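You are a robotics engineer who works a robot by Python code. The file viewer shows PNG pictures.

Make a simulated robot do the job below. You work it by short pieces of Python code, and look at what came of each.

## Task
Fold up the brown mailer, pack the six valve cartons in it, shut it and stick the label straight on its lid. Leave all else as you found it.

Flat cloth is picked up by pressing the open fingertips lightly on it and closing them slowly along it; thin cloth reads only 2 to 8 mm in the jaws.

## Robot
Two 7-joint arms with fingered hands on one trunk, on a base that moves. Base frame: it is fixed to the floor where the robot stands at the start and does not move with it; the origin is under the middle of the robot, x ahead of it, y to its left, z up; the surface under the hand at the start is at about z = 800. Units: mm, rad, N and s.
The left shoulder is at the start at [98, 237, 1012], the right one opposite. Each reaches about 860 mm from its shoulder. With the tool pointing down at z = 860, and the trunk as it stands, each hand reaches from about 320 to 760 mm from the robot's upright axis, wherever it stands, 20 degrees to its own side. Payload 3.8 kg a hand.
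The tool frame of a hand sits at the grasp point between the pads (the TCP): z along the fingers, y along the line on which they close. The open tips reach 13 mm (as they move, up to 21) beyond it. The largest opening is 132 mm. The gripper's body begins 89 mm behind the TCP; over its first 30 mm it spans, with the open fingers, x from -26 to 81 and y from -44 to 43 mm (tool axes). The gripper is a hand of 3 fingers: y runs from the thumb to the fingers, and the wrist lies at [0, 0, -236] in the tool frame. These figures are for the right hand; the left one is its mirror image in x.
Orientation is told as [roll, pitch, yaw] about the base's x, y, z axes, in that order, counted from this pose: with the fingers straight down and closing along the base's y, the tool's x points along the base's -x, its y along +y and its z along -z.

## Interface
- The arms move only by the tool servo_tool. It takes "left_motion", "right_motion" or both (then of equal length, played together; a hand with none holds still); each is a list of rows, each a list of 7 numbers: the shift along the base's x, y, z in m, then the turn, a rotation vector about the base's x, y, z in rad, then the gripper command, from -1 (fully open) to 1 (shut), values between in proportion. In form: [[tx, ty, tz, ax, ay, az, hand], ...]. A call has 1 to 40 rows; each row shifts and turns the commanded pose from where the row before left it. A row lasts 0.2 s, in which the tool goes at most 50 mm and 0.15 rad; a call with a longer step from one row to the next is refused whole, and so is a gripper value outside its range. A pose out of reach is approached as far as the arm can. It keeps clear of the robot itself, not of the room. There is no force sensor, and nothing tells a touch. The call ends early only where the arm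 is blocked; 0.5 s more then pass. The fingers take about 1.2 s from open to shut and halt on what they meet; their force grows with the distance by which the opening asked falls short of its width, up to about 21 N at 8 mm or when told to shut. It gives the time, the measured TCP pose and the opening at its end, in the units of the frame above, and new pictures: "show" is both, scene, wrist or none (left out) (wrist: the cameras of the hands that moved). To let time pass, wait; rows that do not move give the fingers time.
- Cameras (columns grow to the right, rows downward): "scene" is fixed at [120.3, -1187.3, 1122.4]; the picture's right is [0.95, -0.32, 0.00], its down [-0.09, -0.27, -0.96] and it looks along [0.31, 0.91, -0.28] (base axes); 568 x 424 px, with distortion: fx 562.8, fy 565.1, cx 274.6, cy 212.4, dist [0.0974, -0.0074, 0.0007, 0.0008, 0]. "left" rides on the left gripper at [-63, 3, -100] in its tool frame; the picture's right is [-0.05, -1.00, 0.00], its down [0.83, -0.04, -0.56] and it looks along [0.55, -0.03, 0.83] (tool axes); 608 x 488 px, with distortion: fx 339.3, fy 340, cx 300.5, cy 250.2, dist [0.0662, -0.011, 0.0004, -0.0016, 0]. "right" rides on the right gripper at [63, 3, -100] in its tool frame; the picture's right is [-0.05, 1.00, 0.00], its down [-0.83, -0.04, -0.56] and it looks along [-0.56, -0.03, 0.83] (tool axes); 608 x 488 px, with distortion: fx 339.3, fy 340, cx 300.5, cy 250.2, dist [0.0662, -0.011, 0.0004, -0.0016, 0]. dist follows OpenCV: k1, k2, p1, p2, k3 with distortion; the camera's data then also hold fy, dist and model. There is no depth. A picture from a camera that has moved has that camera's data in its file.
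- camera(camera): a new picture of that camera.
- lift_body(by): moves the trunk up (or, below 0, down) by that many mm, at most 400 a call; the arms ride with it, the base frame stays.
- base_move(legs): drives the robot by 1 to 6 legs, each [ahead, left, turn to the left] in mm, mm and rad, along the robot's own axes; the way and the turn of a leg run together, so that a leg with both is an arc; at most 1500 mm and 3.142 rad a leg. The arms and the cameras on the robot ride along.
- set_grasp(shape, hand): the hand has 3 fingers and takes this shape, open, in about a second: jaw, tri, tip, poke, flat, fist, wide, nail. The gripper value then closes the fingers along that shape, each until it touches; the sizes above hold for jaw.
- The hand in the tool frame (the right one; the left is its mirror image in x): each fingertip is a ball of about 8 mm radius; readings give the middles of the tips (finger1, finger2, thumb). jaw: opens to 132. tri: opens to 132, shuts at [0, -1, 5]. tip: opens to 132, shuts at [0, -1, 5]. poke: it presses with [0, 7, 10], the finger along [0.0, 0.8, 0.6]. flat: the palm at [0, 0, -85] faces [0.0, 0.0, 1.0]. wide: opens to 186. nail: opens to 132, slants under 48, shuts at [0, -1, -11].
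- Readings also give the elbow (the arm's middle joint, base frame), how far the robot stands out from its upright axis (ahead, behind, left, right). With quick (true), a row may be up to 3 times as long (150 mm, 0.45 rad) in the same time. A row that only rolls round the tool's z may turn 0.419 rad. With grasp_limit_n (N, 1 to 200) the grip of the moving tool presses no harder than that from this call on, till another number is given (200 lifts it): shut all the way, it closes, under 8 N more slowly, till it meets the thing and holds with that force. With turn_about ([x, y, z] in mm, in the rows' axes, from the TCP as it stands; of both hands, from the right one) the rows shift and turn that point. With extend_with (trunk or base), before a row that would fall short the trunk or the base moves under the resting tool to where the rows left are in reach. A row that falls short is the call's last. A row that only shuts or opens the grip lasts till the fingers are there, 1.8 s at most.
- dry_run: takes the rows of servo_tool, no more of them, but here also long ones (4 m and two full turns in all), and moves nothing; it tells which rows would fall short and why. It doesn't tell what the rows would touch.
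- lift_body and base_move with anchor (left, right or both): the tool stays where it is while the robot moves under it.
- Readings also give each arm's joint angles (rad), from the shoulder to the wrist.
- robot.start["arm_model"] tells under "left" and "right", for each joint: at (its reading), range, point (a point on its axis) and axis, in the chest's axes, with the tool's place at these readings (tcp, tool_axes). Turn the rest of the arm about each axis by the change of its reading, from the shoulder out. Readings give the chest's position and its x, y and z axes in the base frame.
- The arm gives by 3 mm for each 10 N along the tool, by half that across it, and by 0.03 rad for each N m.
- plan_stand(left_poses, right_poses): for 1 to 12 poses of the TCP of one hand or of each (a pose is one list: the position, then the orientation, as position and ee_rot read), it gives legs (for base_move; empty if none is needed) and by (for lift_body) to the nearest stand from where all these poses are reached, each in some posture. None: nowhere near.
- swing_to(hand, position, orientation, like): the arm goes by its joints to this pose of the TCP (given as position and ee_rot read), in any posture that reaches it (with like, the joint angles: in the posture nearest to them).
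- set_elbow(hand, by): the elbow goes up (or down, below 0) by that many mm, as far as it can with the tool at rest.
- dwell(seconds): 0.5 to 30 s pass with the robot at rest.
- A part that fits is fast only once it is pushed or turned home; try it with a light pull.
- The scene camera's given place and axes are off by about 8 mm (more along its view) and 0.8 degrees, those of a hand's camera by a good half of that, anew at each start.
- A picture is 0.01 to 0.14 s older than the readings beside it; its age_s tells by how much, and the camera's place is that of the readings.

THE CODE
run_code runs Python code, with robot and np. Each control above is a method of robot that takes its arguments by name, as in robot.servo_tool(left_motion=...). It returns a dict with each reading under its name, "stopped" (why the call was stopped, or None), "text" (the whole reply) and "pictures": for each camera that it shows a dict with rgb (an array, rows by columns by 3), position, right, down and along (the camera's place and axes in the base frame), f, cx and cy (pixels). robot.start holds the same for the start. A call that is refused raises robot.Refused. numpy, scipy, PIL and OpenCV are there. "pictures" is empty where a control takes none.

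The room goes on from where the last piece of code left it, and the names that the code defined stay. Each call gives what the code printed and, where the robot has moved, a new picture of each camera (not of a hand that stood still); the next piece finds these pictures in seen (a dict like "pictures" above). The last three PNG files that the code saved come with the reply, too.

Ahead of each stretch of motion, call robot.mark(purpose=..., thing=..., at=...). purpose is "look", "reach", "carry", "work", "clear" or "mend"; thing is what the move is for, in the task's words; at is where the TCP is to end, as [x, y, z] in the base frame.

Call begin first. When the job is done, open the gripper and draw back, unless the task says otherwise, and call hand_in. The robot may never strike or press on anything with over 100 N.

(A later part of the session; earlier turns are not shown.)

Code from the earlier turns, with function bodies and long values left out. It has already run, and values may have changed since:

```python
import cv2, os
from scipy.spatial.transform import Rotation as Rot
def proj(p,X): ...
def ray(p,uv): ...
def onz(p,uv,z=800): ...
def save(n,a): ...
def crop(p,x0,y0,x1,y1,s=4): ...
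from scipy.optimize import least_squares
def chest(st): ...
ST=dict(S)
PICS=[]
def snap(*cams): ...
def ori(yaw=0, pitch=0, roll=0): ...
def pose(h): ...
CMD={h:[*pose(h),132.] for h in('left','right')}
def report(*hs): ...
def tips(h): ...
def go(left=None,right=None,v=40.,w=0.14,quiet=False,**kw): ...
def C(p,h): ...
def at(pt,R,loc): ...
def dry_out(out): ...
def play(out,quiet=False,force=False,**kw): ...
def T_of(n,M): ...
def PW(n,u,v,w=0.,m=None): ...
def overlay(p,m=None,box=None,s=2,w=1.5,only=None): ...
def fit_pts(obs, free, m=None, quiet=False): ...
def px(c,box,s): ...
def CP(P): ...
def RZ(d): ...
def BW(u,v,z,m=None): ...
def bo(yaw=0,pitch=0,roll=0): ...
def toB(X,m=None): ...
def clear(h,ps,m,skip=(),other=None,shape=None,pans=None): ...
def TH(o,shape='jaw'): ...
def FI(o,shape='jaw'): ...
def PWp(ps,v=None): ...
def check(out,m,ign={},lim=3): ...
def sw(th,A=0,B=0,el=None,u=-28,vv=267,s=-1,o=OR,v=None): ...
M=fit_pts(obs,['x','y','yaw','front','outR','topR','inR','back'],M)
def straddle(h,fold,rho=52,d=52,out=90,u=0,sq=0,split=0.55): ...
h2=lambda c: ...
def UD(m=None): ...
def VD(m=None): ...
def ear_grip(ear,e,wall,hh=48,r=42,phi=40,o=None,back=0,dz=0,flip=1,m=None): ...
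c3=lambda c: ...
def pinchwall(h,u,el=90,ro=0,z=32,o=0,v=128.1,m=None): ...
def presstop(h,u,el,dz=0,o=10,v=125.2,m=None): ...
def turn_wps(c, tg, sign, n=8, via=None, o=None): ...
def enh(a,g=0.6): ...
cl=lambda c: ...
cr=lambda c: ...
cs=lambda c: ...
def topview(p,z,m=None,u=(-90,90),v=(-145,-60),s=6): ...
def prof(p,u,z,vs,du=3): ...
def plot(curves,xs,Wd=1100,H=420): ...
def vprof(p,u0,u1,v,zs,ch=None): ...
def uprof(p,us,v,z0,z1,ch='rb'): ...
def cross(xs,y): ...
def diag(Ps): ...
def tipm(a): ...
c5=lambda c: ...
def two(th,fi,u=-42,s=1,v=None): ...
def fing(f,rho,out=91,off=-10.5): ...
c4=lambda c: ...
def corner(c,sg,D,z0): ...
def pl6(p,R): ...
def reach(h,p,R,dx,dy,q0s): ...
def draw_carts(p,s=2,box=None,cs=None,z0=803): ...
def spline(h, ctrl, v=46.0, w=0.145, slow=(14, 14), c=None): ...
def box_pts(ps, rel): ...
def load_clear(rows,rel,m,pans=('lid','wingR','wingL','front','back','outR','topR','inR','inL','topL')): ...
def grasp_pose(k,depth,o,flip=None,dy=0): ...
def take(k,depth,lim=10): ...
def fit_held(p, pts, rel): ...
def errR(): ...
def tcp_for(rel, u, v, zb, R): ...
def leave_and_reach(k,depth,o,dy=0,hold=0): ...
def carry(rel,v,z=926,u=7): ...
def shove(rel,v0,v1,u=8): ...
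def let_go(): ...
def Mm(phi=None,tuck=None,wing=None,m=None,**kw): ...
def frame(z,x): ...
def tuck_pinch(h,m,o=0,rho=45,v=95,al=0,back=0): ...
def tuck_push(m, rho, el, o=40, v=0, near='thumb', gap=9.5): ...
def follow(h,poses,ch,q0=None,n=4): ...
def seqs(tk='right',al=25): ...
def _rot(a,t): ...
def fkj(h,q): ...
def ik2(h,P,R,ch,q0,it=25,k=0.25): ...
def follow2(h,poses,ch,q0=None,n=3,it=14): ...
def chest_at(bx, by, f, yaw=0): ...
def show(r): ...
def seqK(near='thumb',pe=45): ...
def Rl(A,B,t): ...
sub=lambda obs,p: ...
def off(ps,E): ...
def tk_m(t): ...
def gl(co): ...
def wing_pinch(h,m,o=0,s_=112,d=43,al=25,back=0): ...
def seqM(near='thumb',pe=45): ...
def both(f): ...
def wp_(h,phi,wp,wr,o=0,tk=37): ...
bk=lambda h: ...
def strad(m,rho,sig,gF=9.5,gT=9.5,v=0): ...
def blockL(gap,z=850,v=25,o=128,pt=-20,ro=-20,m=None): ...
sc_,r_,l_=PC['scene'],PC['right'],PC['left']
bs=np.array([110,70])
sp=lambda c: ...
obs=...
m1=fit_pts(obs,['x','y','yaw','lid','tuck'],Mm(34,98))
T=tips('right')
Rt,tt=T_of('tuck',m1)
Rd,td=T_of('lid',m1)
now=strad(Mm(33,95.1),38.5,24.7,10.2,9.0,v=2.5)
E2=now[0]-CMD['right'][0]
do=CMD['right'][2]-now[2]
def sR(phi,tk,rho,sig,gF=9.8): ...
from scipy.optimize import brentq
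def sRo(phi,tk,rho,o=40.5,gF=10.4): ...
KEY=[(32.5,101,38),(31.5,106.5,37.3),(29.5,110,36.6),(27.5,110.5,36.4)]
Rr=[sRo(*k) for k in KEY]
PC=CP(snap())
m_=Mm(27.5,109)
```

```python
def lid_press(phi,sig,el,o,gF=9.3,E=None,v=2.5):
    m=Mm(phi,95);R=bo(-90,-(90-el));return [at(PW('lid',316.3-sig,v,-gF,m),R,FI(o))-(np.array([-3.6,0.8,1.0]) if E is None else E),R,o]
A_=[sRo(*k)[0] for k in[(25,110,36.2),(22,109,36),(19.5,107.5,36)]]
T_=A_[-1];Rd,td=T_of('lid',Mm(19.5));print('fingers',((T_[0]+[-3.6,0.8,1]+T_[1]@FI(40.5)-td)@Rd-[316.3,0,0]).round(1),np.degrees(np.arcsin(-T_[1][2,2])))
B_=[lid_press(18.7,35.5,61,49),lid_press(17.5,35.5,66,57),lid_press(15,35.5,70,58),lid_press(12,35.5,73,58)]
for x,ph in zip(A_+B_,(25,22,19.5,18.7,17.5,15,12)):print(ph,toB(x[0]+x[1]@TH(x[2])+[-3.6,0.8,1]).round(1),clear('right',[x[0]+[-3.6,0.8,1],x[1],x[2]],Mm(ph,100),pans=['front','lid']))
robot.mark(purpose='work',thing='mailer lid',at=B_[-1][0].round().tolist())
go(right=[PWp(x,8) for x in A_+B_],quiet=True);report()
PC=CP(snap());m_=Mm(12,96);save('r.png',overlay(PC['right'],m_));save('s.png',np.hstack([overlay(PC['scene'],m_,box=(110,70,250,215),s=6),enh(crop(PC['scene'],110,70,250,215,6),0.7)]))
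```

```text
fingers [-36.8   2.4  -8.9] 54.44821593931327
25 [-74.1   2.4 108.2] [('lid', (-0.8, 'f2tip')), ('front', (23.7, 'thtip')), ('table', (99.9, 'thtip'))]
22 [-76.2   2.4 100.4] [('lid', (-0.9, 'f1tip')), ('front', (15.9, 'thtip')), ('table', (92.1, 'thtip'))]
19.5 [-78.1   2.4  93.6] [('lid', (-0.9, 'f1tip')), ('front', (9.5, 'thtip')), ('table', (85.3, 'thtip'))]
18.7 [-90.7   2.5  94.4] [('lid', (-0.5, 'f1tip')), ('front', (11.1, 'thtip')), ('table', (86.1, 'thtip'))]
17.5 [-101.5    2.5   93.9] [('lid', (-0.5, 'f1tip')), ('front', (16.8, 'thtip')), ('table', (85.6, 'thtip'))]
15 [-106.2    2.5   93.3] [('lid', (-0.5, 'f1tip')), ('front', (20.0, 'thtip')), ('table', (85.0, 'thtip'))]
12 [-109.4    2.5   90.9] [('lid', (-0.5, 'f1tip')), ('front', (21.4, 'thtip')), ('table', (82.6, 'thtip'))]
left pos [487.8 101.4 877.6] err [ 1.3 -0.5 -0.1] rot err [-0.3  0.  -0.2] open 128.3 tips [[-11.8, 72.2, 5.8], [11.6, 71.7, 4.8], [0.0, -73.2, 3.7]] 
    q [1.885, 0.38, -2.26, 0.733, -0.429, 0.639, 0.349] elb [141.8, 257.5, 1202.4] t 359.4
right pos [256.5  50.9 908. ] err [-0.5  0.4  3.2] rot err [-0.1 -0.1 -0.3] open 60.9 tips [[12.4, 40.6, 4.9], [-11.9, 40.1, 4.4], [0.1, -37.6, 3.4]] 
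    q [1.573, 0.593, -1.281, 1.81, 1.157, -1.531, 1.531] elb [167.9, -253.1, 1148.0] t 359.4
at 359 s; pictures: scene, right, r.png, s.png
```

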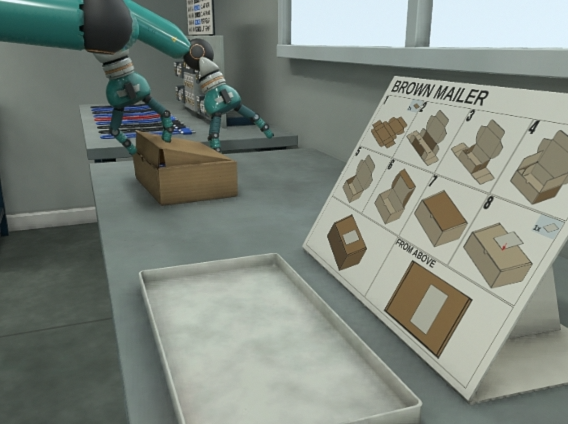

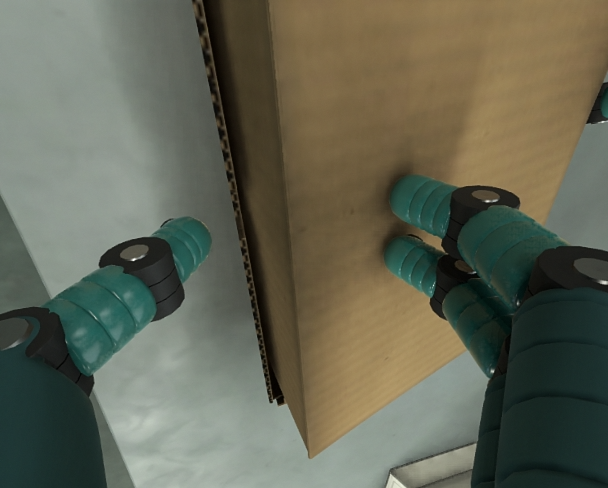

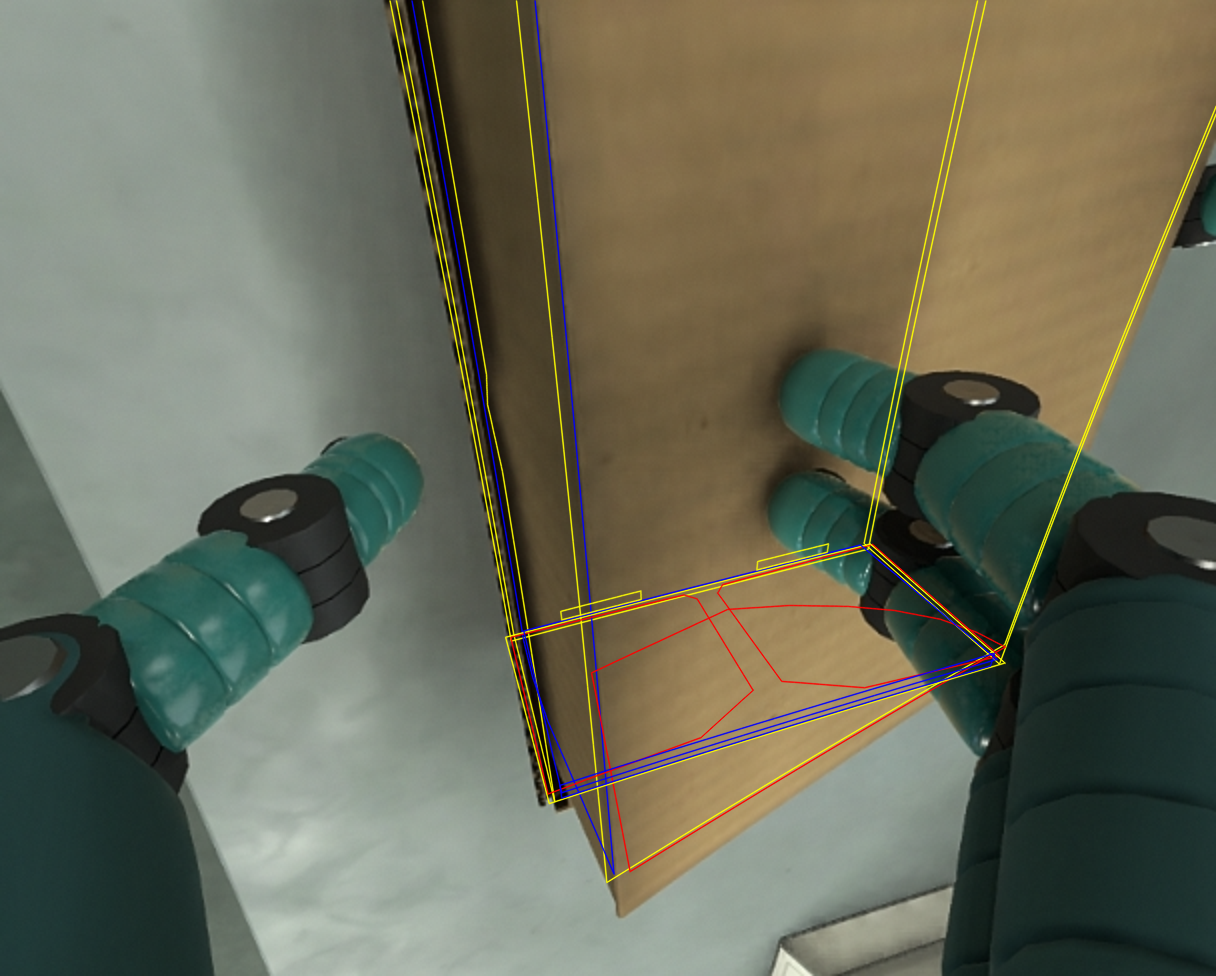

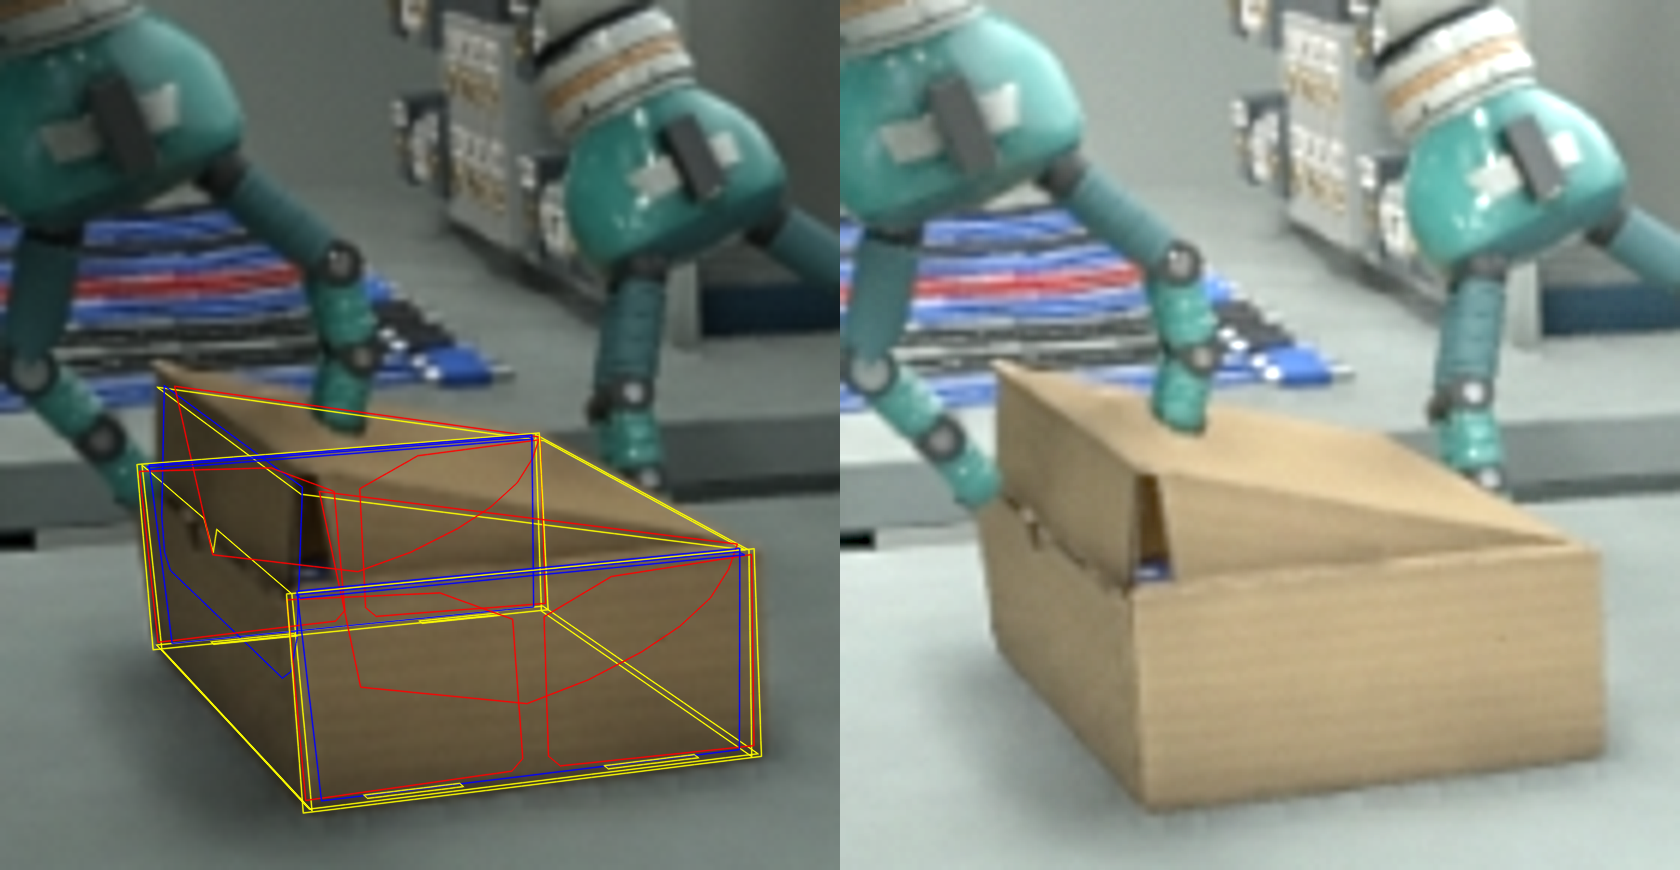

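```python
B_=[lid_press(8,35.5,75,58),lid_press(4,35.5,76,58),lid_press(0,35.5,77,58),lid_press(-2.2,35.5,77,58),lid_press(-3.4,35.5,77,58)]
print([clear('right',[x[0]+[-1,0.5,3],x[1],x[2]],Mm(0,90),pans=['front'])[0] for x in B_])
robot.mark(purpose='work',thing='mailer lid',at=B_[-1][0].round().tolist())
go(right=[PWp(x,10) for x in B_],quiet=True);report()
PC=CP(snap());m_=Mm(0,90);save('r.png',overlay(PC['right'],m_));save('s.png',np.hstack([overlay(PC['scene'],m_,box=(110,100,250,215),s=6),enh(crop(PC['scene'],110,100,250,215,6),0.7)]))
print(tips('right'))
```

```text
[('front', (20.3, 'thtip')), ('front', (20.2, 'thtip')), ('front', (20.5, 'thtip')), ('front', (20.7, 'thtip')), ('front', (20.8, 'thtip'))]
left pos [487.2 101.3 877.6] err [ 0.7 -0.6 -0.1] rot err [-0.3  0.  -0.2] open 127.8 tips [[-11.8, 72.2, 5.8], [12.0, 71.2, 5.6], [0.0, -73.2, 3.7]] 
    q [1.885, 0.38, -2.262, 0.733, -0.429, 0.639, 0.349] elb [141.8, 257.5, 1202.4] t 361.0
right pos [250.9  50.4 879.7] err [-0.8  0.4  5.3] rot err [ 0.2 -0.5  0.1] open 58.0 tips [[11.4, 37.0, 4.7], [-12.1, 34.7, 4.7], [0.1, -37.6, 3.4]] 
    q [1.525, 0.571, -1.293, 1.763, 1.168, -1.504, 1.492] elb [165.9, -250.3, 1125.8] t 361.0
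[[286.82108594  65.03501807 883.76716496]
 [286.67698884  41.43035993 883.18462719]
 [215.25506575  47.35112926 867.63877911]]
at 361 s; pictures: scene, right, r.png, s.png
```

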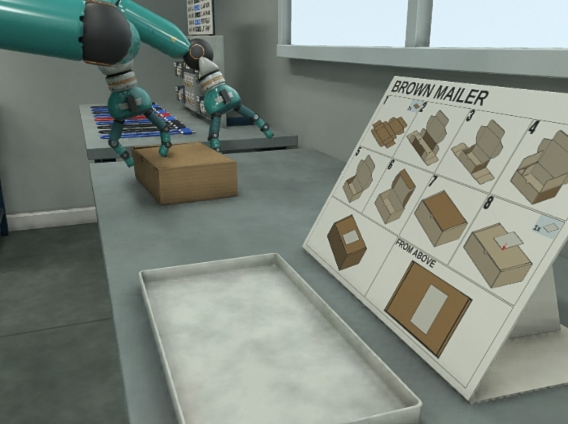

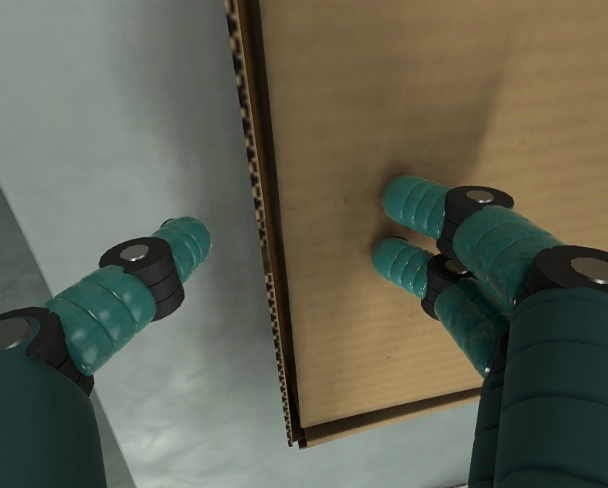

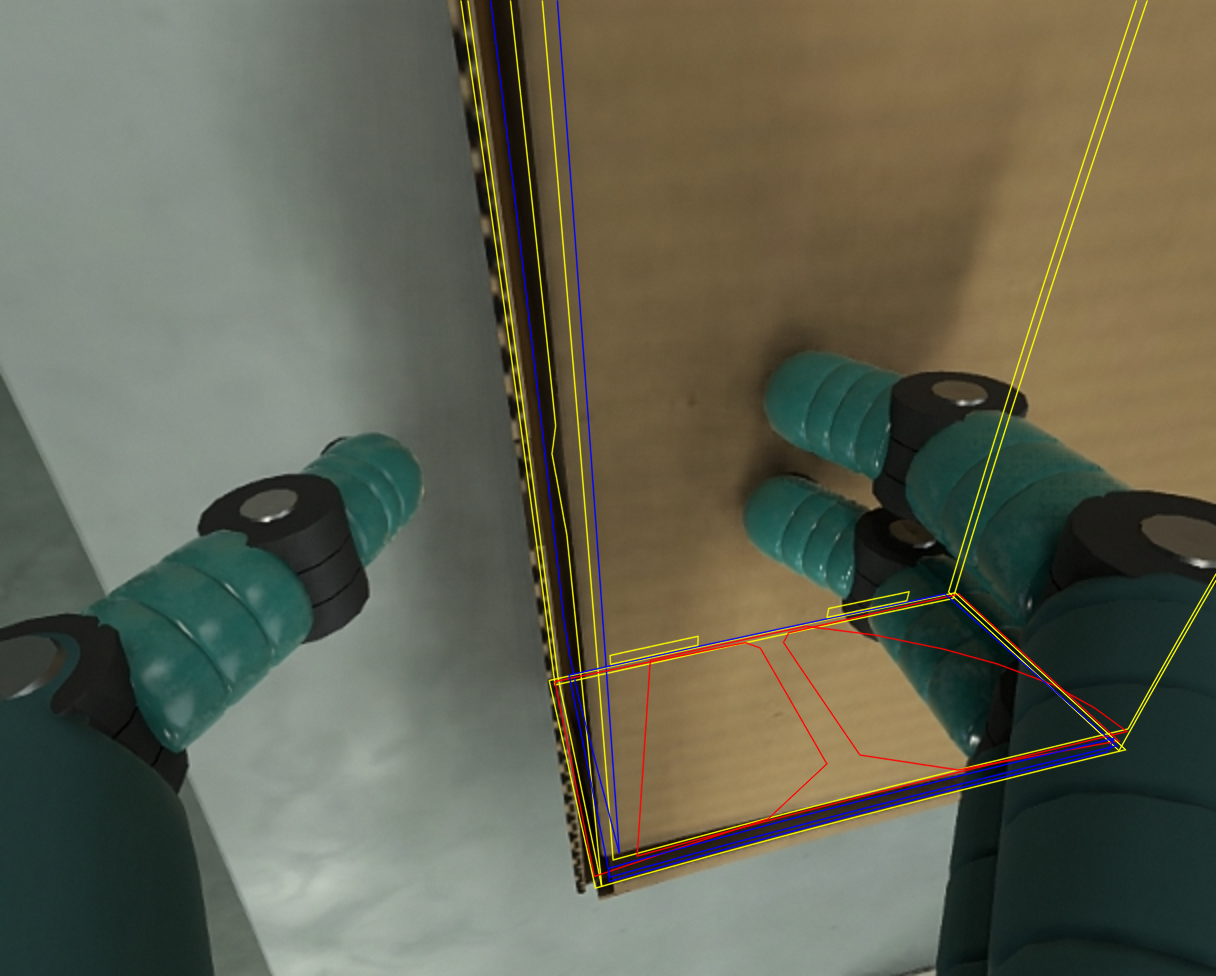

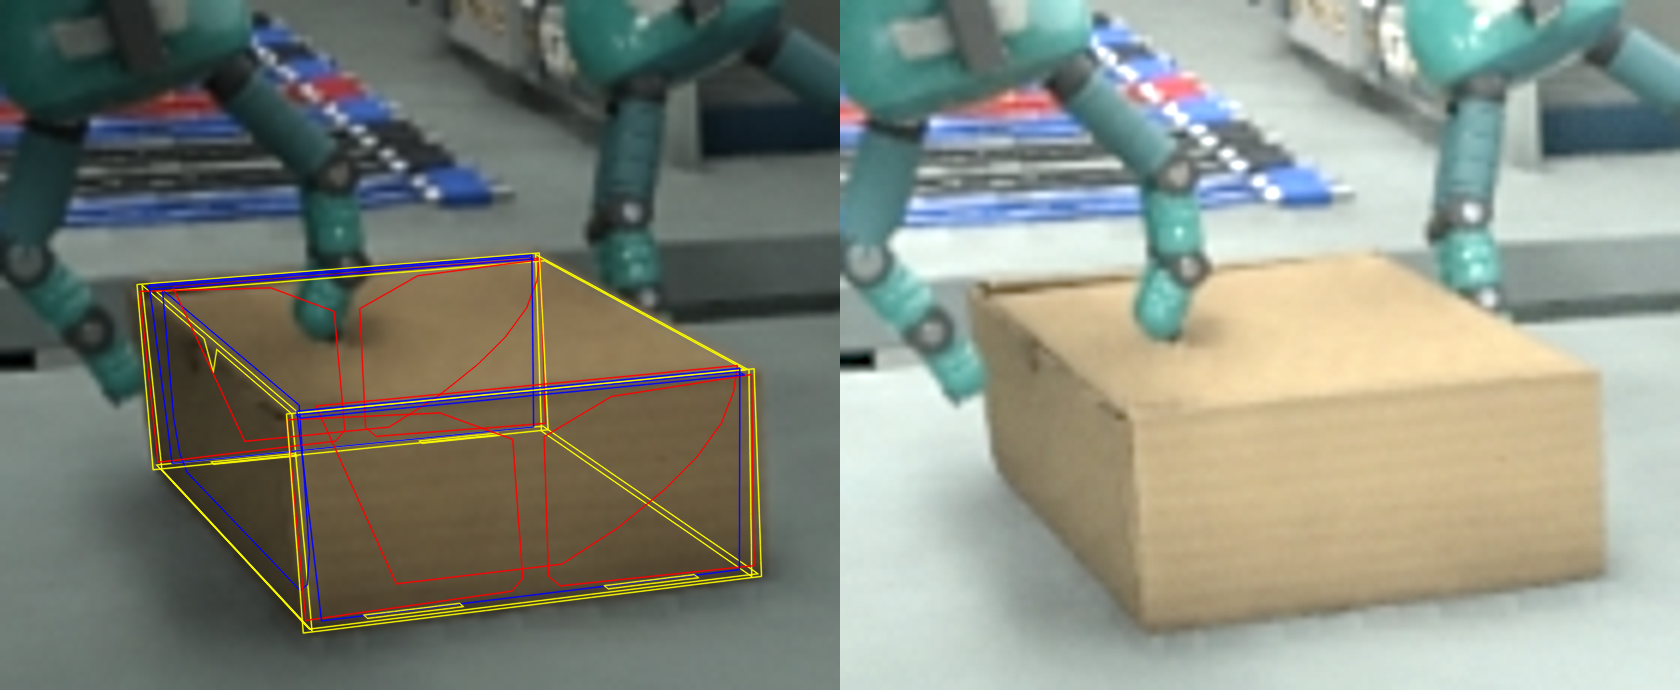

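```python
cands=[]
Lc=np.array([630,-262,878.])
for i,(pp,st_) in enumerate(PICS):
    for k,v in pp.items():
        try: uv=proj(C(v,k),Lc)
        except Exception as ex: continue
        H,Wd=v['rgb'].shape[:2]
        if np.isfinite(uv).all() and 20<uv[0]<Wd-20 and 15<uv[1]<H-15 and k!='scene': cands.append((round(float(np.linalg.norm(v['position']-Lc))),i,k,uv.round().tolist(),round(st_['t'])))
cands.sort();print(len(cands));print(cands[:40])
tiles=[];seen_=[]
for d,i,k,uv,t in cands:
    pos=PICS[i][0][k]['position']
    if any(np.linalg.norm(pos-q)<25 for q in seen_):continue
    seen_.append(pos);a=np.pad(PICS[i][0][k]['rgb'],((70,70),(70,70),(0,0)));x,y=int(uv[0]),int(uv[1])
    tl=cv2.resize(a[y+10:y+130,x:x+140],(350,300),interpolation=cv2.INTER_CUBIC);cv2.putText(tl,f'{i}{k[0]} d{d}',(4,18),0,0.6,(255,255,0),2);tiles.append(tl)
    if len(tiles)==16:break
while len(tiles)%4:tiles.append(0*tiles[0])
save('m.png',np.vstack([np.hstack(tiles[i:i+4]) for i in range(0,len(tiles),4)]))
```

```text
41
[(406, 0, 'right', [215.0, 332.0], 2), (421, 55, 'left', [86.0, 359.0], 173), (425, 50, 'left', [75.0, 335.0], 164), (425, 51, 'left', [83.0, 355.0], 166), (425, 52, 'left', [84.0, 354.0], 167), (426, 54, 'left', [79.0, 356.0], 171), (428, 56, 'left', [88.0, 352.0], 177), (432, 57, 'left', [85.0, 348.0], 180), (433, 53, 'left', [82.0, 347.0], 169), (475, 94, 'right', [158.0, 247.0], 341), (489, 95, 'right', [142.0, 157.0], 343), (490, 98, 'left', [333.0, 404.0], 354), (494, 99, 'left', [336.0, 402.0], 356), (494, 100, 'left', [336.0, 402.0], 358), (494, 101, 'left', [336.0, 402.0], 359), (494, 102, 'left', [336.0, 402.0], 361), (524, 1, 'right', [206.0, 407.0], 5), (567, 100, 'right', [510.0, 375.0], 358), (573, 27, 'left', [84.0, 257.0], 81), (574, 99, 'right', [502.0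, 358.0], 356), (579, 98, 'right', [550.0, 371.0], 354), (582, 21, 'left', [190.0, 221.0], 58), (582, 22, 'left', [189.0, 222.0], 62), (587, 96, 'right', [542.0, 361.0], 348), (611, 23, 'left', [408.0, 224.0], 65), (645, 29, 'left', [83.0, 316.0], 91), (653, 61, 'left', [142.0, 284.0], 195), (655, 93, 'left', [129.0, 326.0], 339), (657, 65, 'left', [100.0, 286.0], 204), (659, 92, 'left', [402.0, 347.0], 334), (676, 62, 'left', [159.0, 266.0], 197), (701, 19, 'left', [170.0, 217.0], 51), (702, 20, 'left', [169.0, 218.0], 52), (724, 28, 'left', [76.0, 256.0], 83), (730, 26, 'left', [372.0, 217.0], 73), (731, 60, 'left', [104.0, 262.0], 192), (734, 30, 'left', [93.0, 241.0], 93), (734, 31, 'left', [92.0, 240.0], 96), (812, 91, 'left', [413.0, 322.0], 331), (830, 59, 'left', [144.0, 224.0], 188)]
at 361 s; pictures: m.png
```

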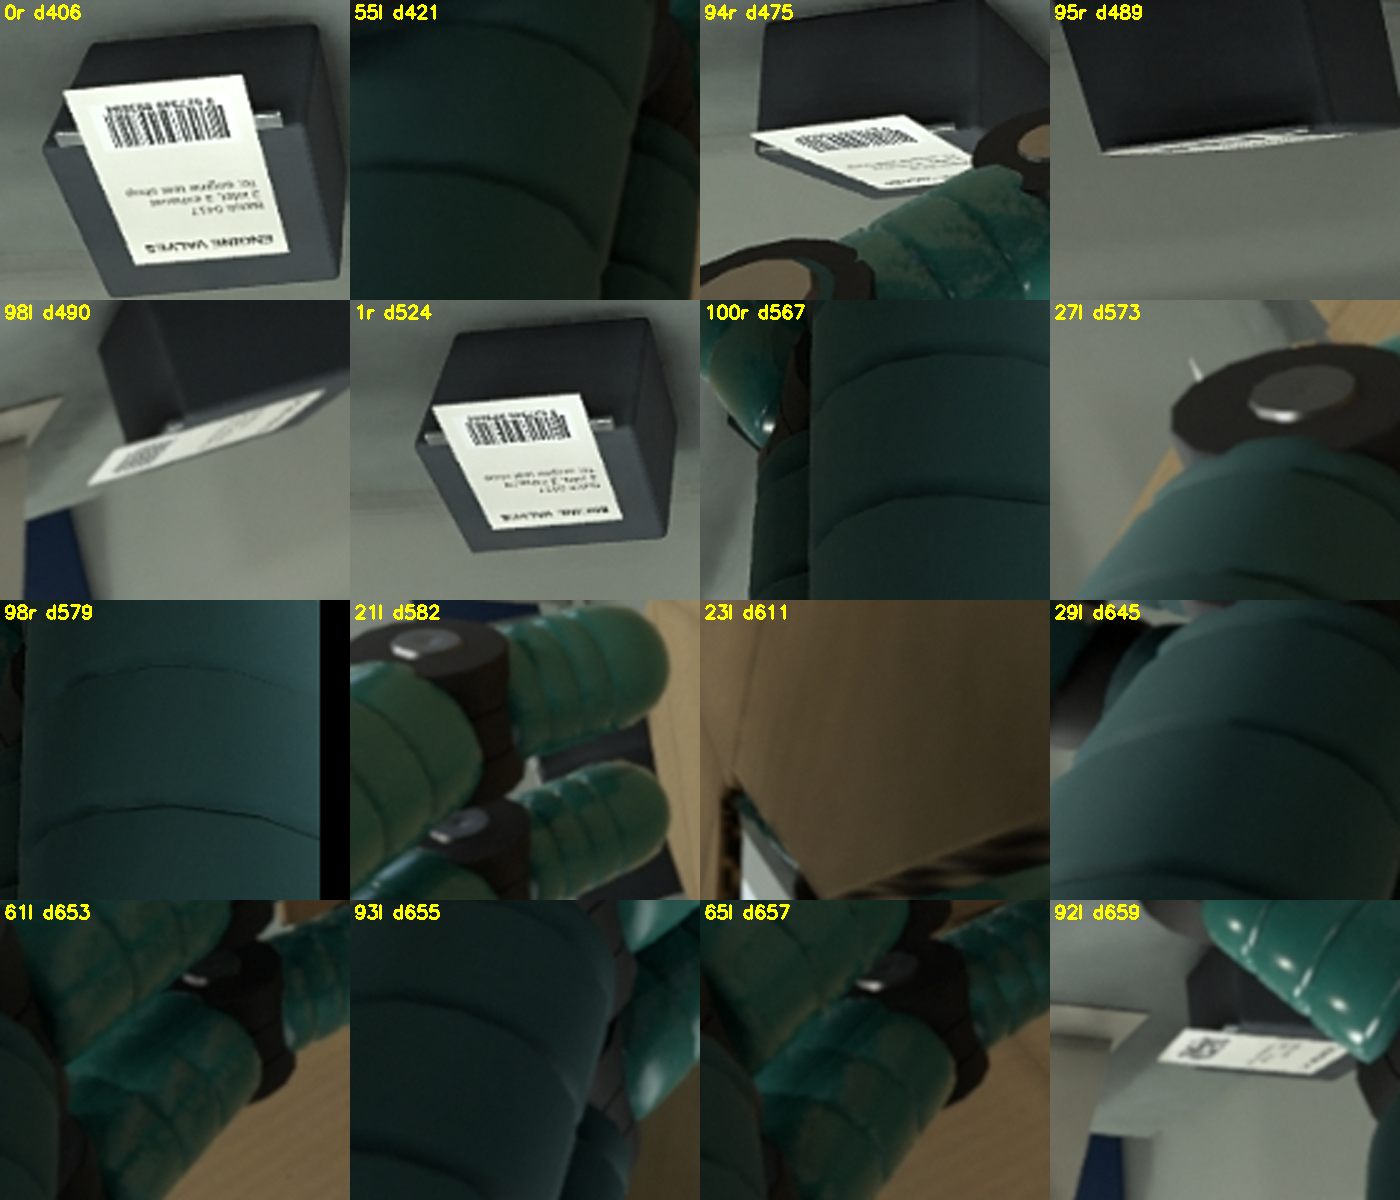

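```python
V={'a':(C(PICS[0][0]['right'],'right'),(150,270,300,400)),'b':(C(PICS[94][0]['right'],'right'),(95,170,245,300)),'c':(C(PICS[102][0]['left'],'left'),(285,305,435,435)),'d':(C(PICS[92][0]['left'],'left'),(345,290,495,420))}
save('m.png',np.vstack([np.hstack([crop(V[k][0],*V[k][1],5) for k in kk]) for kk in('ab','cd')]))
```

```text
at 361 s; pictures: m.png
```

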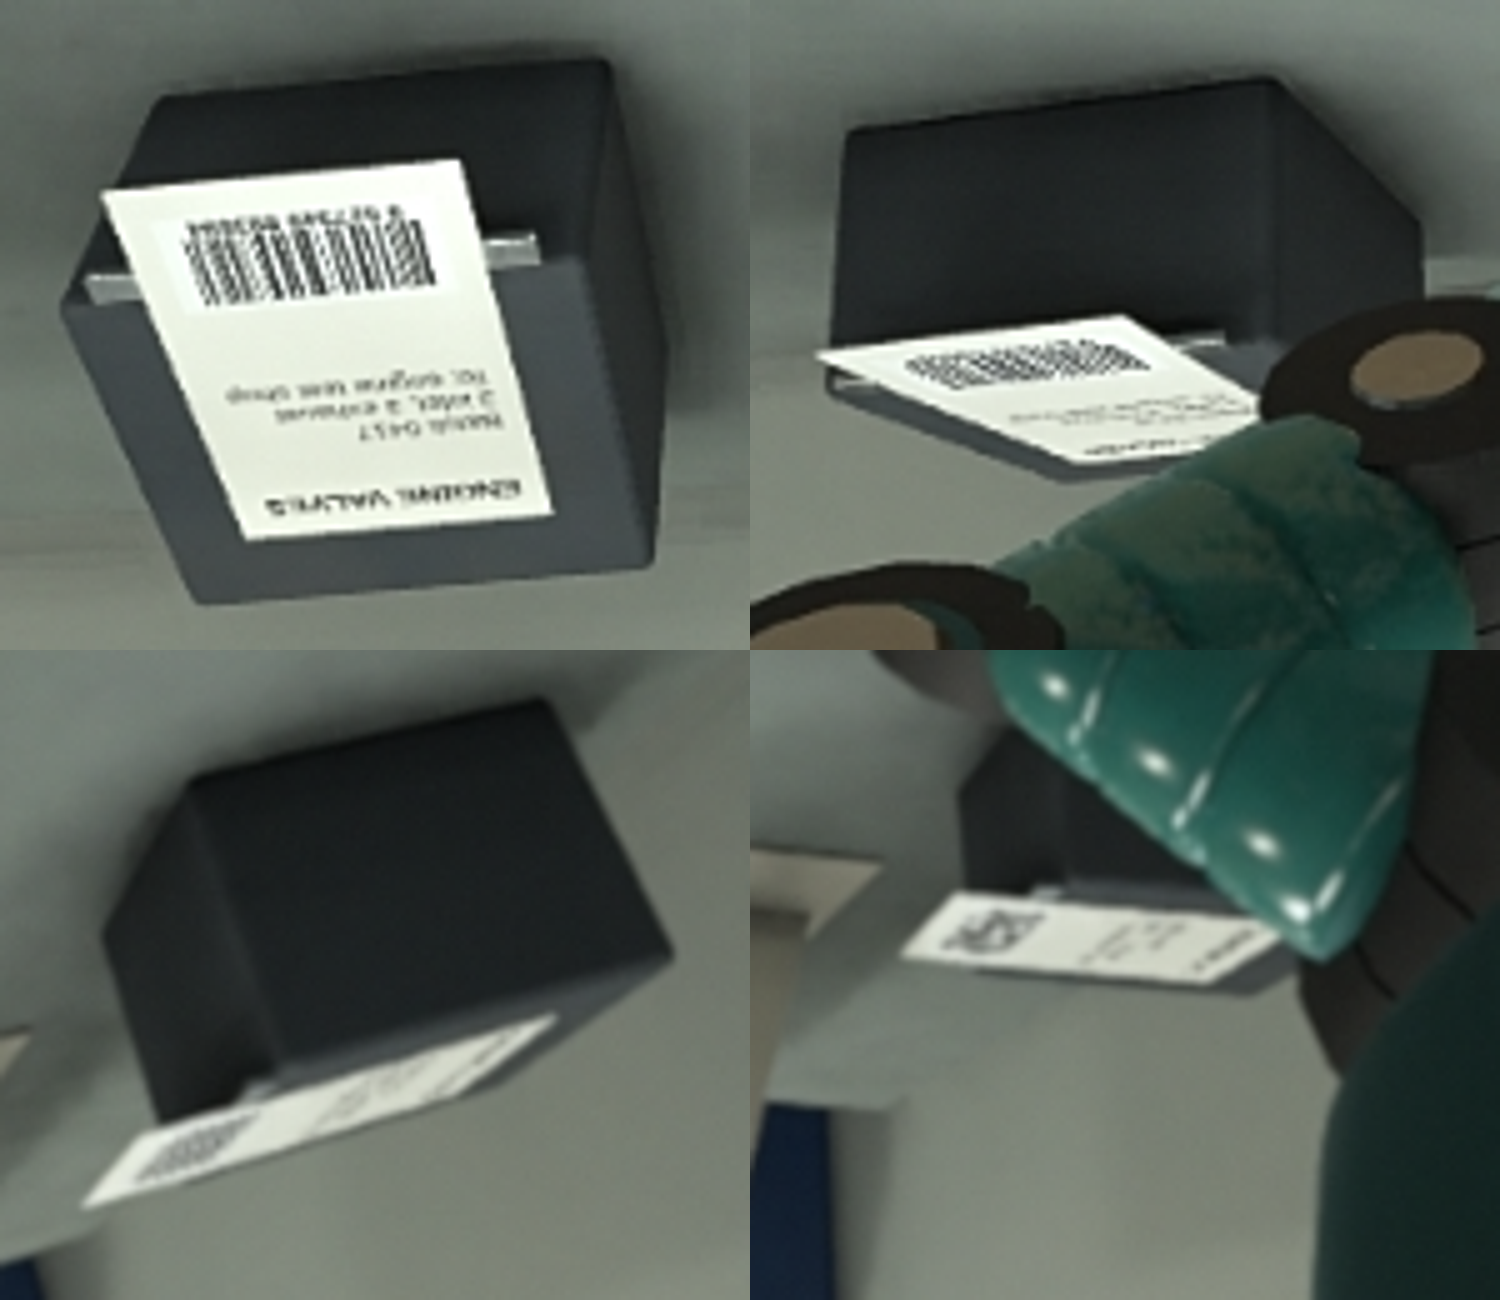

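```python
O={'a':(0,0),'b':(750,0),'c':(0,650),'d':(750,650)}
def vp(k,c): return px((c[0]-O[k][0],c[1]-O[k][1]),np.array(V[k][1]),5)
# corners: (a,b): a=-1 near,+1 far; b=+1 left,-1 right
LO=[('a',(-1,-1),(101,192)),('a',(-1,1),(459,158)),('a',(1,-1),(245,541)),('a',(1,1),(553,513)),('b',(-1,-1),(812,356)),('b',(-1,1),(1123,315)),('b',(1,-1),(1078,464)),
    ('c',(-1,-1),(80,1208)),('c',(-1,1),(142,1130)),('c',(1,1),(559,1015)),('d',(-1,-1),(900,958)),('d',(-1,1),(955,892)),('d',(1,-1),(1213,983))]
def lab_pts(v,ab): return np.array(v[:3])+(np.array(ab,float)*[v[5]/2,v[6]/2])@(RZ(v[3])@Rot.from_euler('y',v[4],degrees=True).as_matrix())[:,:2].T
so=least_squares(lambda v:np.concatenate([proj(V[k][0],lab_pts(v,ab))-vp(k,c) for k,ab,c in LO]),[640,-262,878,0,0,100,70]);LAB=so.x;print(LAB.round(1),so.fun.round(1))
DO=[('a',(-1,-1,0),(160,98)),('a',(-1,1,0),(608,58)),('a',(-1,-1,1),(60,308)),('a',(1,-1,1),(197,606)),('a',(1,1,1),(653,568)),('b',(-1,-1,0),(848,130)),('b',(-1,1,0),(1275,77)),('b',(-1,-1,1),(826,391)),('b',(1,-1,1),(1060,484)),
    ('c',(-1,1,0),(192,777)),('c',(1,1,0),(545,697)),('c',(1,1,1),(675,958)),('c',(-1,-1,0),(102,935))]
def dp(v,c): return np.array([v[0],v[1],800])+RZ(v[2])@[c[0]*v[3]/2,c[1]*v[4]/2,c[2]*v[5]]
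so=least_squares(lambda v:np.concatenate([proj(V[k][0],dp(v,ab))-vp(k,c) for k,ab,c in DO]),[660,-265,0,90,100,76]);DSP=so.x;print(DSP.round(1),so.fun.round(1))
Rl_=RZ(LAB[3]);print('label corners',[lab_pts(LAB,ab).round(1) for ab in((-1,-1),(-1,1),(1,-1),(1,1))])
print('dispenser front in label axes',((dp(DSP,(-1,0,1))-LAB[:3])@Rl_).round(1))
print('peel bar',[((onz(V['a'][0],vp('a',c),DSP[5]+800-1)[0]-LAB[:3])@Rl_).round(1) for c in((86,281),(537,238),(90,303),(540,262))])
```

```text
[ 648.3 -261.9  876.3    3.5   -0.6  114.9   76.5] [-0.3 -0.  -0.3  0.1  0.2 -0.1 -0.   0.3 -0.5 -0.6  0.3  0.2  0.7  0.1  1.1 -0.4  0.6  1.   0.8  0.2 -0.8 -1.3 -0.6 -0.3 -1.7 -0.8]
[ 678.6 -260.8    3.4  106.2  117.2   74.2] [-0.3 -0.6 -0.7 -0.7 -0.4  0.5 -0.6 -0.6 -1.  -0.5 -0.1 -0.9 -0.2 -1.3  0.4  0.8  0.5 -0.6  0.4 -1.5  0.1 -1.3  0.6 -0.3  0.7 -1.9]
label corners [array([ 593.3, -303.5,  875.7]), array([ 588.6, -227.2,  875.7]), array([ 708. , -296.5,  876.9]), array([ 703.3, -220.2,  876.9])]
dispenser front in label axes [-22.8  -0.6  -2.1]
peel bar [array([-30. , -51. ,  -3.1]), array([-30.6,  49.9,  -3.1]), array([-23.3, -52.3,  -3.1]), array([-23.3,  49.3,  -3.1])]
at 361 s; pictures: none, as the robot has not moved
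```

```python
ims=[PICS[i][0]['scene']['rgb'].astype(float) for i in range(len(PICS)-10,len(PICS)) if 'scene' in PICS[i][0]]
av=np.mean(ims,0).astype(np.uint8)
save('m.png',crop(av,300,170,550,400,6))
```

```text
at 361 s; pictures: m.png
```

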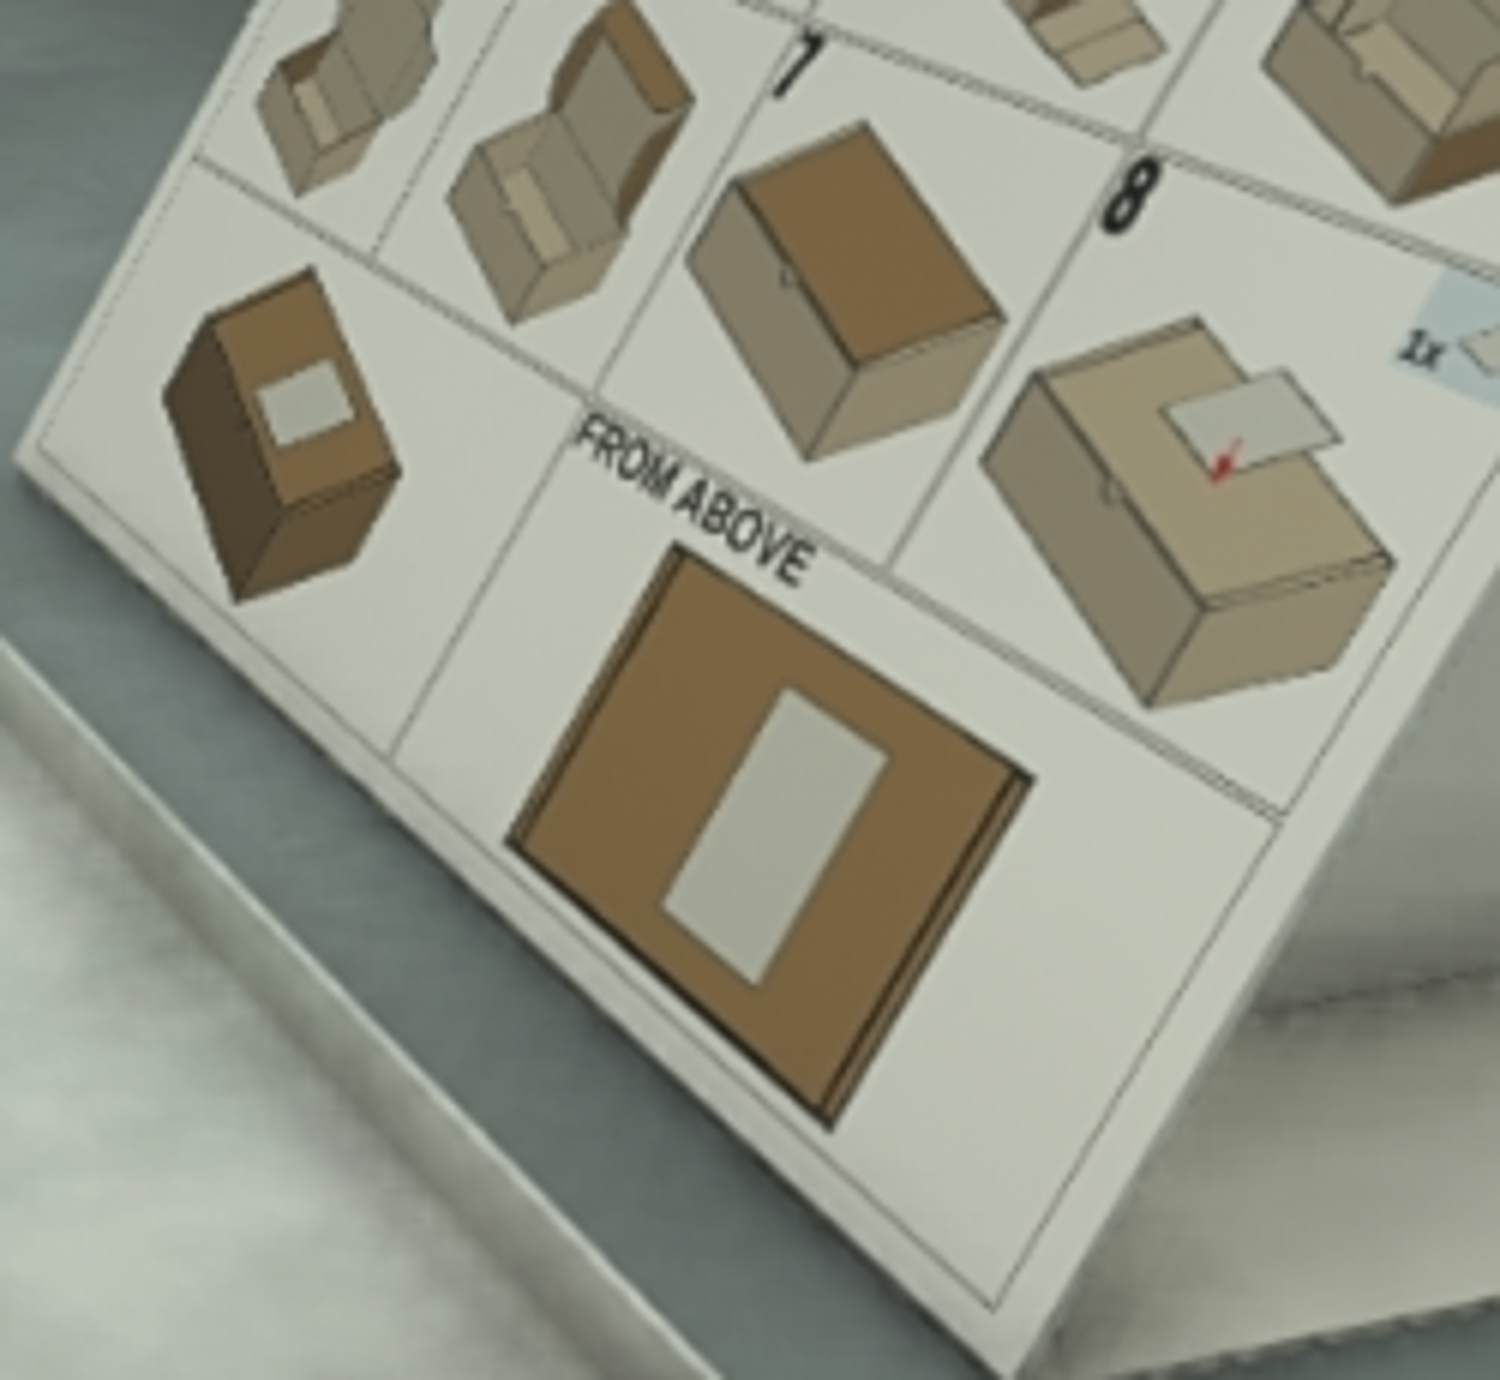

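```python
sc_=PC['scene'];bb=np.array([300,170])
def nrm(c):
    d=ray(sc_,px(c,bb,6))[0]@np.array([sc_['right'],sc_['down'],sc_['along']]).T;return d[:2]/d[2]
src=np.array([nrm(c) for c in((675,543),(1033,778),(830,1130),(506,841))],np.float32)
dst=np.array([[83,132.7],[83,-132.7],[-83,-132.7],[-83,132.7]],np.float32)
Hh=cv2.getPerspectiveTransform(src,dst)
q=cv2.perspectiveTransform(np.array([[nrm(c) for c in((787,685),(890,755),(756,990),(660,906))]],np.float32),Hh)[0];print(q.round(1),q.mean(0))
```

```text
[[ 57.3  17.2]
 [ 57.7 -58.5]
 [-58.6 -58.9]
 [-57.9  17.7]] [ -0.38119888 -20.6198    ]
at 361 s; pictures: none, as the robot has not moved
```

```python
MS=Mm(-1,90);MS['front']=87
def lab_grip(inset=12,el=2,o=30,back=0,dz=0,lab=None):
    lab=LAB if lab is None else lab;R=RZ(lab[3])@ori(-90,-(90-el));X=lab_pts(lab,(-1+2*inset/lab[5],0))+[0,0,dz]
    return [at(X,R,[0,-0.3,4.5])-R[:,2]*back,R,o]
def lay(el,h,inset=12,u0=0,v0=-20.6,m=None):
    m=m or MS;R=bo(-90,-(90-el));L_=LAB[5]-inset;zl=877.5
    return [at(BW(u0+LAB[5]/2-np.sqrt(L_**2-(L_*np.sin(np.radians(el)))**2),v0,zl+L_*np.sin(np.radians(el))+h,m),R,[0,-0.3,4.5]),R,0]
preG=lab_grip(back=48,o=36)
p,R=CMD['right'][:2]
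rowsR=spline('right',[[p+[-3,0,55],R,56],[BW(-20,-120,955),Rl(R,preG[1],0.4),46],[preG[0]-preG[1][:,2]*55+[0,8,22],Rl(R,preG[1],0.92),38],preG],slow=(14,14))
pL,RL=CMD['left'][:2];waitL=[BW(78,25,962),bo(90,-14,-8),40]
rowsL=spline('left',[[pL+UD()*14+[0,0,20],RL,128],[pL+UD()*6+[0,0,85],RL,90],waitL],v=24,slow=(10,10))
n=len(rowsR);rowsL=[list(CMD['left'])]*2+rowsL;rowsL+=[rowsL[-1]]*(n-len(rowsL));print(n,len(rowsL))
print([clear('right',x,MS,other=y)[0] for x,y in zip(rowsR,rowsL)]);print([clear('left',x,MS)[0] for x in rowsL[2:]])
more=[lab_grip(),lab_grip(back=40,dz=25),[BW(-30,-150,950),bo(-90,-78),0],lay(20,20),lay(20,0)]
print(dry_out({'right':rowsR+more,'left':rowsL+[rowsL[-1]]*len(more)}))
print(show(follow2('right',rowsR[::2]+more,chest(ST),n=2)))
for el in(16,20,24):print(el,toB(lay(el,0)[0]).round(1),clear('right',lay(el,0),MS)[:3])
```

```text
14 14
[('lid', (13.8, 'f1tip')), ('front', (29.4, 'thtip')), ('front', (32.3, 'thtip')), ('front', (37.1, 'thtip')), ('lid', (38.7, 'thtip')), ('outR', (32.9, 'thtip')), ('outR', (46.7, 'thtip')), ('outR', (73.3, 'th1')), ('table', (81.3, 'th1')), ('table', (63.9, 'th1')), ('table', (48.6, 'th1')), ('table', (35.8, 'th1')), ('table', (24.5, 'th1')), ('table', (16.1, 'th1'))]
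[('back', (6.5, 'f12')), ('back', (20.0, 'f12')), ('back', (34.9, 'f1tip')), ('back', (44.6, 'f1tip')), ('back', (50.3, 'f1tip')), ('lid', (56.1, 'f1tip')), ('lid', (60.5, 'f1tip')), ('lid', (62.5, 'f1tip')), ('lid', (62.5, 'f1tip')), ('lid', (62.5, 'f1tip')), ('lid', (62.5, 'f1tip')), ('lid', (62.5, 'f1tip'))]
every row is in reach
0/0.7j6 0/0.6j4 0/0.4j4 0/0.4j4 0/0.5j4 0/0.7j4 0/1.0j4 1/0.5j7 0/0.9j4 0/0.2j4 0/0.3j4 0/0.4j4
16 [-45.7 -20.6 107.4] [('front', (-5.7, 'th1')), ('lid', (-0.1, 'th1')), ('tuck', (-0.1, 'th1'))]
20 [-43.4 -20.6 114.5] [('front', (3.0, 'th1')), ('lid', (8.6, 'th1')), ('tuck', (8.6, 'th1'))]
24 [-40.5 -20.6 121.5] [('front', (12.3, 'th1')), ('lid', (17.4, 'th1')), ('tuck', (17.4, 'th1'))]
at 361 s; pictures: scene
```

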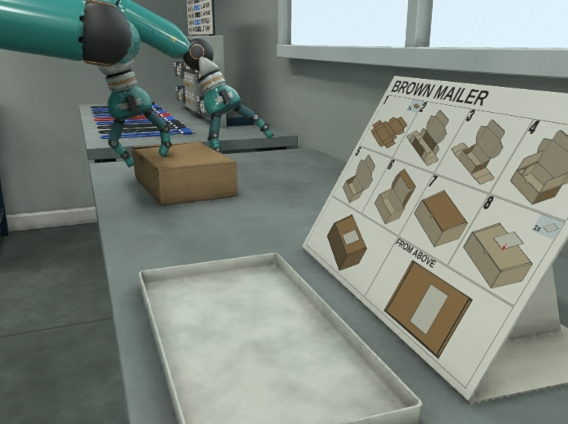

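```python
preG=lab_grip(back=48,o=28,el=3,dz=1)
rowsR=spline('right',[[p+[-3,0,55],R,56],[BW(-20,-120,955),Rl(R,preG[1],0.4),44],[preG[0]-preG[1][:,2]*55+[0,8,22],Rl(R,preG[1],0.92),30],preG],slow=(14,14))
n=len(rowsR);rowsL=(rowsL+[rowsL[-1]]*4)[:n]
robot.mark(purpose='reach',thing='label',at=preG[0].round().tolist())
play({'right':rowsR,'left':rowsL},quiet=True);report()
PC=CP(snap())
def draw_lab(p,lab,img=None,box=(0,0,608,488),s=2,col=(255,0,0),P=None):
    o=crop(p,*box,s).copy() if img is None else img
    P=np.array([lab_pts(lab,ab) for ab in((-1,-1),(-1,1),(1,1),(1,-1))]) if P is None else P
    for a,b_ in zip(P,np.roll(P,-1,0)):
        uv=(proj(p,np.linspace(a,b_,14))-box[:2]+0.5)*s-0.5
        for c_,d in zip(uv,uv[1:]):
            if np.isfinite(c_).all() and np.isfinite(d).all(): cv2.line(o,tuple((c_*8).astype(int)),tuple((d*8).astype(int)),col,1,cv2.LINE_AA,3)
    return o
save('r.png',draw_lab(PC['right'],LAB));save('l.png',overlay(PC['left'],MS,only=['lid','front','outR','outL','topR','topL','back']));save('s.png',enh(crop(PC['scene'],110,100,330,215,6),0.7))
```

```text
left pos [404.5  86.  961.2] err [ 1.4 -0.8 -0.8] rot err [0.  0.1 0.1] open 39.3 tips [[-12.6, 28.5, 5.1], [12.2, 27.9, 5.4], [-0.2, -28.8, 3.9]] 
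    q [2.21, 0.489, -2.244, 1.183, -0.763, 0.789, 0.791] elb [117.7, 259.5, 1314.9] t 365.0
right pos [ 548.2 -268.4  879.7] err [-2.4 -0.6 -0.2] rot err [-0.2  0.1 -0.1] open 29.6 tips [[11.9, 23.1, 4.6], [-12.3, 21.2, 5.7], [-0.4, -23.6, 4.3]] 
    q [1.011, 0.904, -1.21, 1.171, -0.892, -0.639, 2.342] elb [76.8, -397.0, 1035.5] t 365.0
at 365 s; pictures: scene, right, left, r.png, l.png, s.png
```

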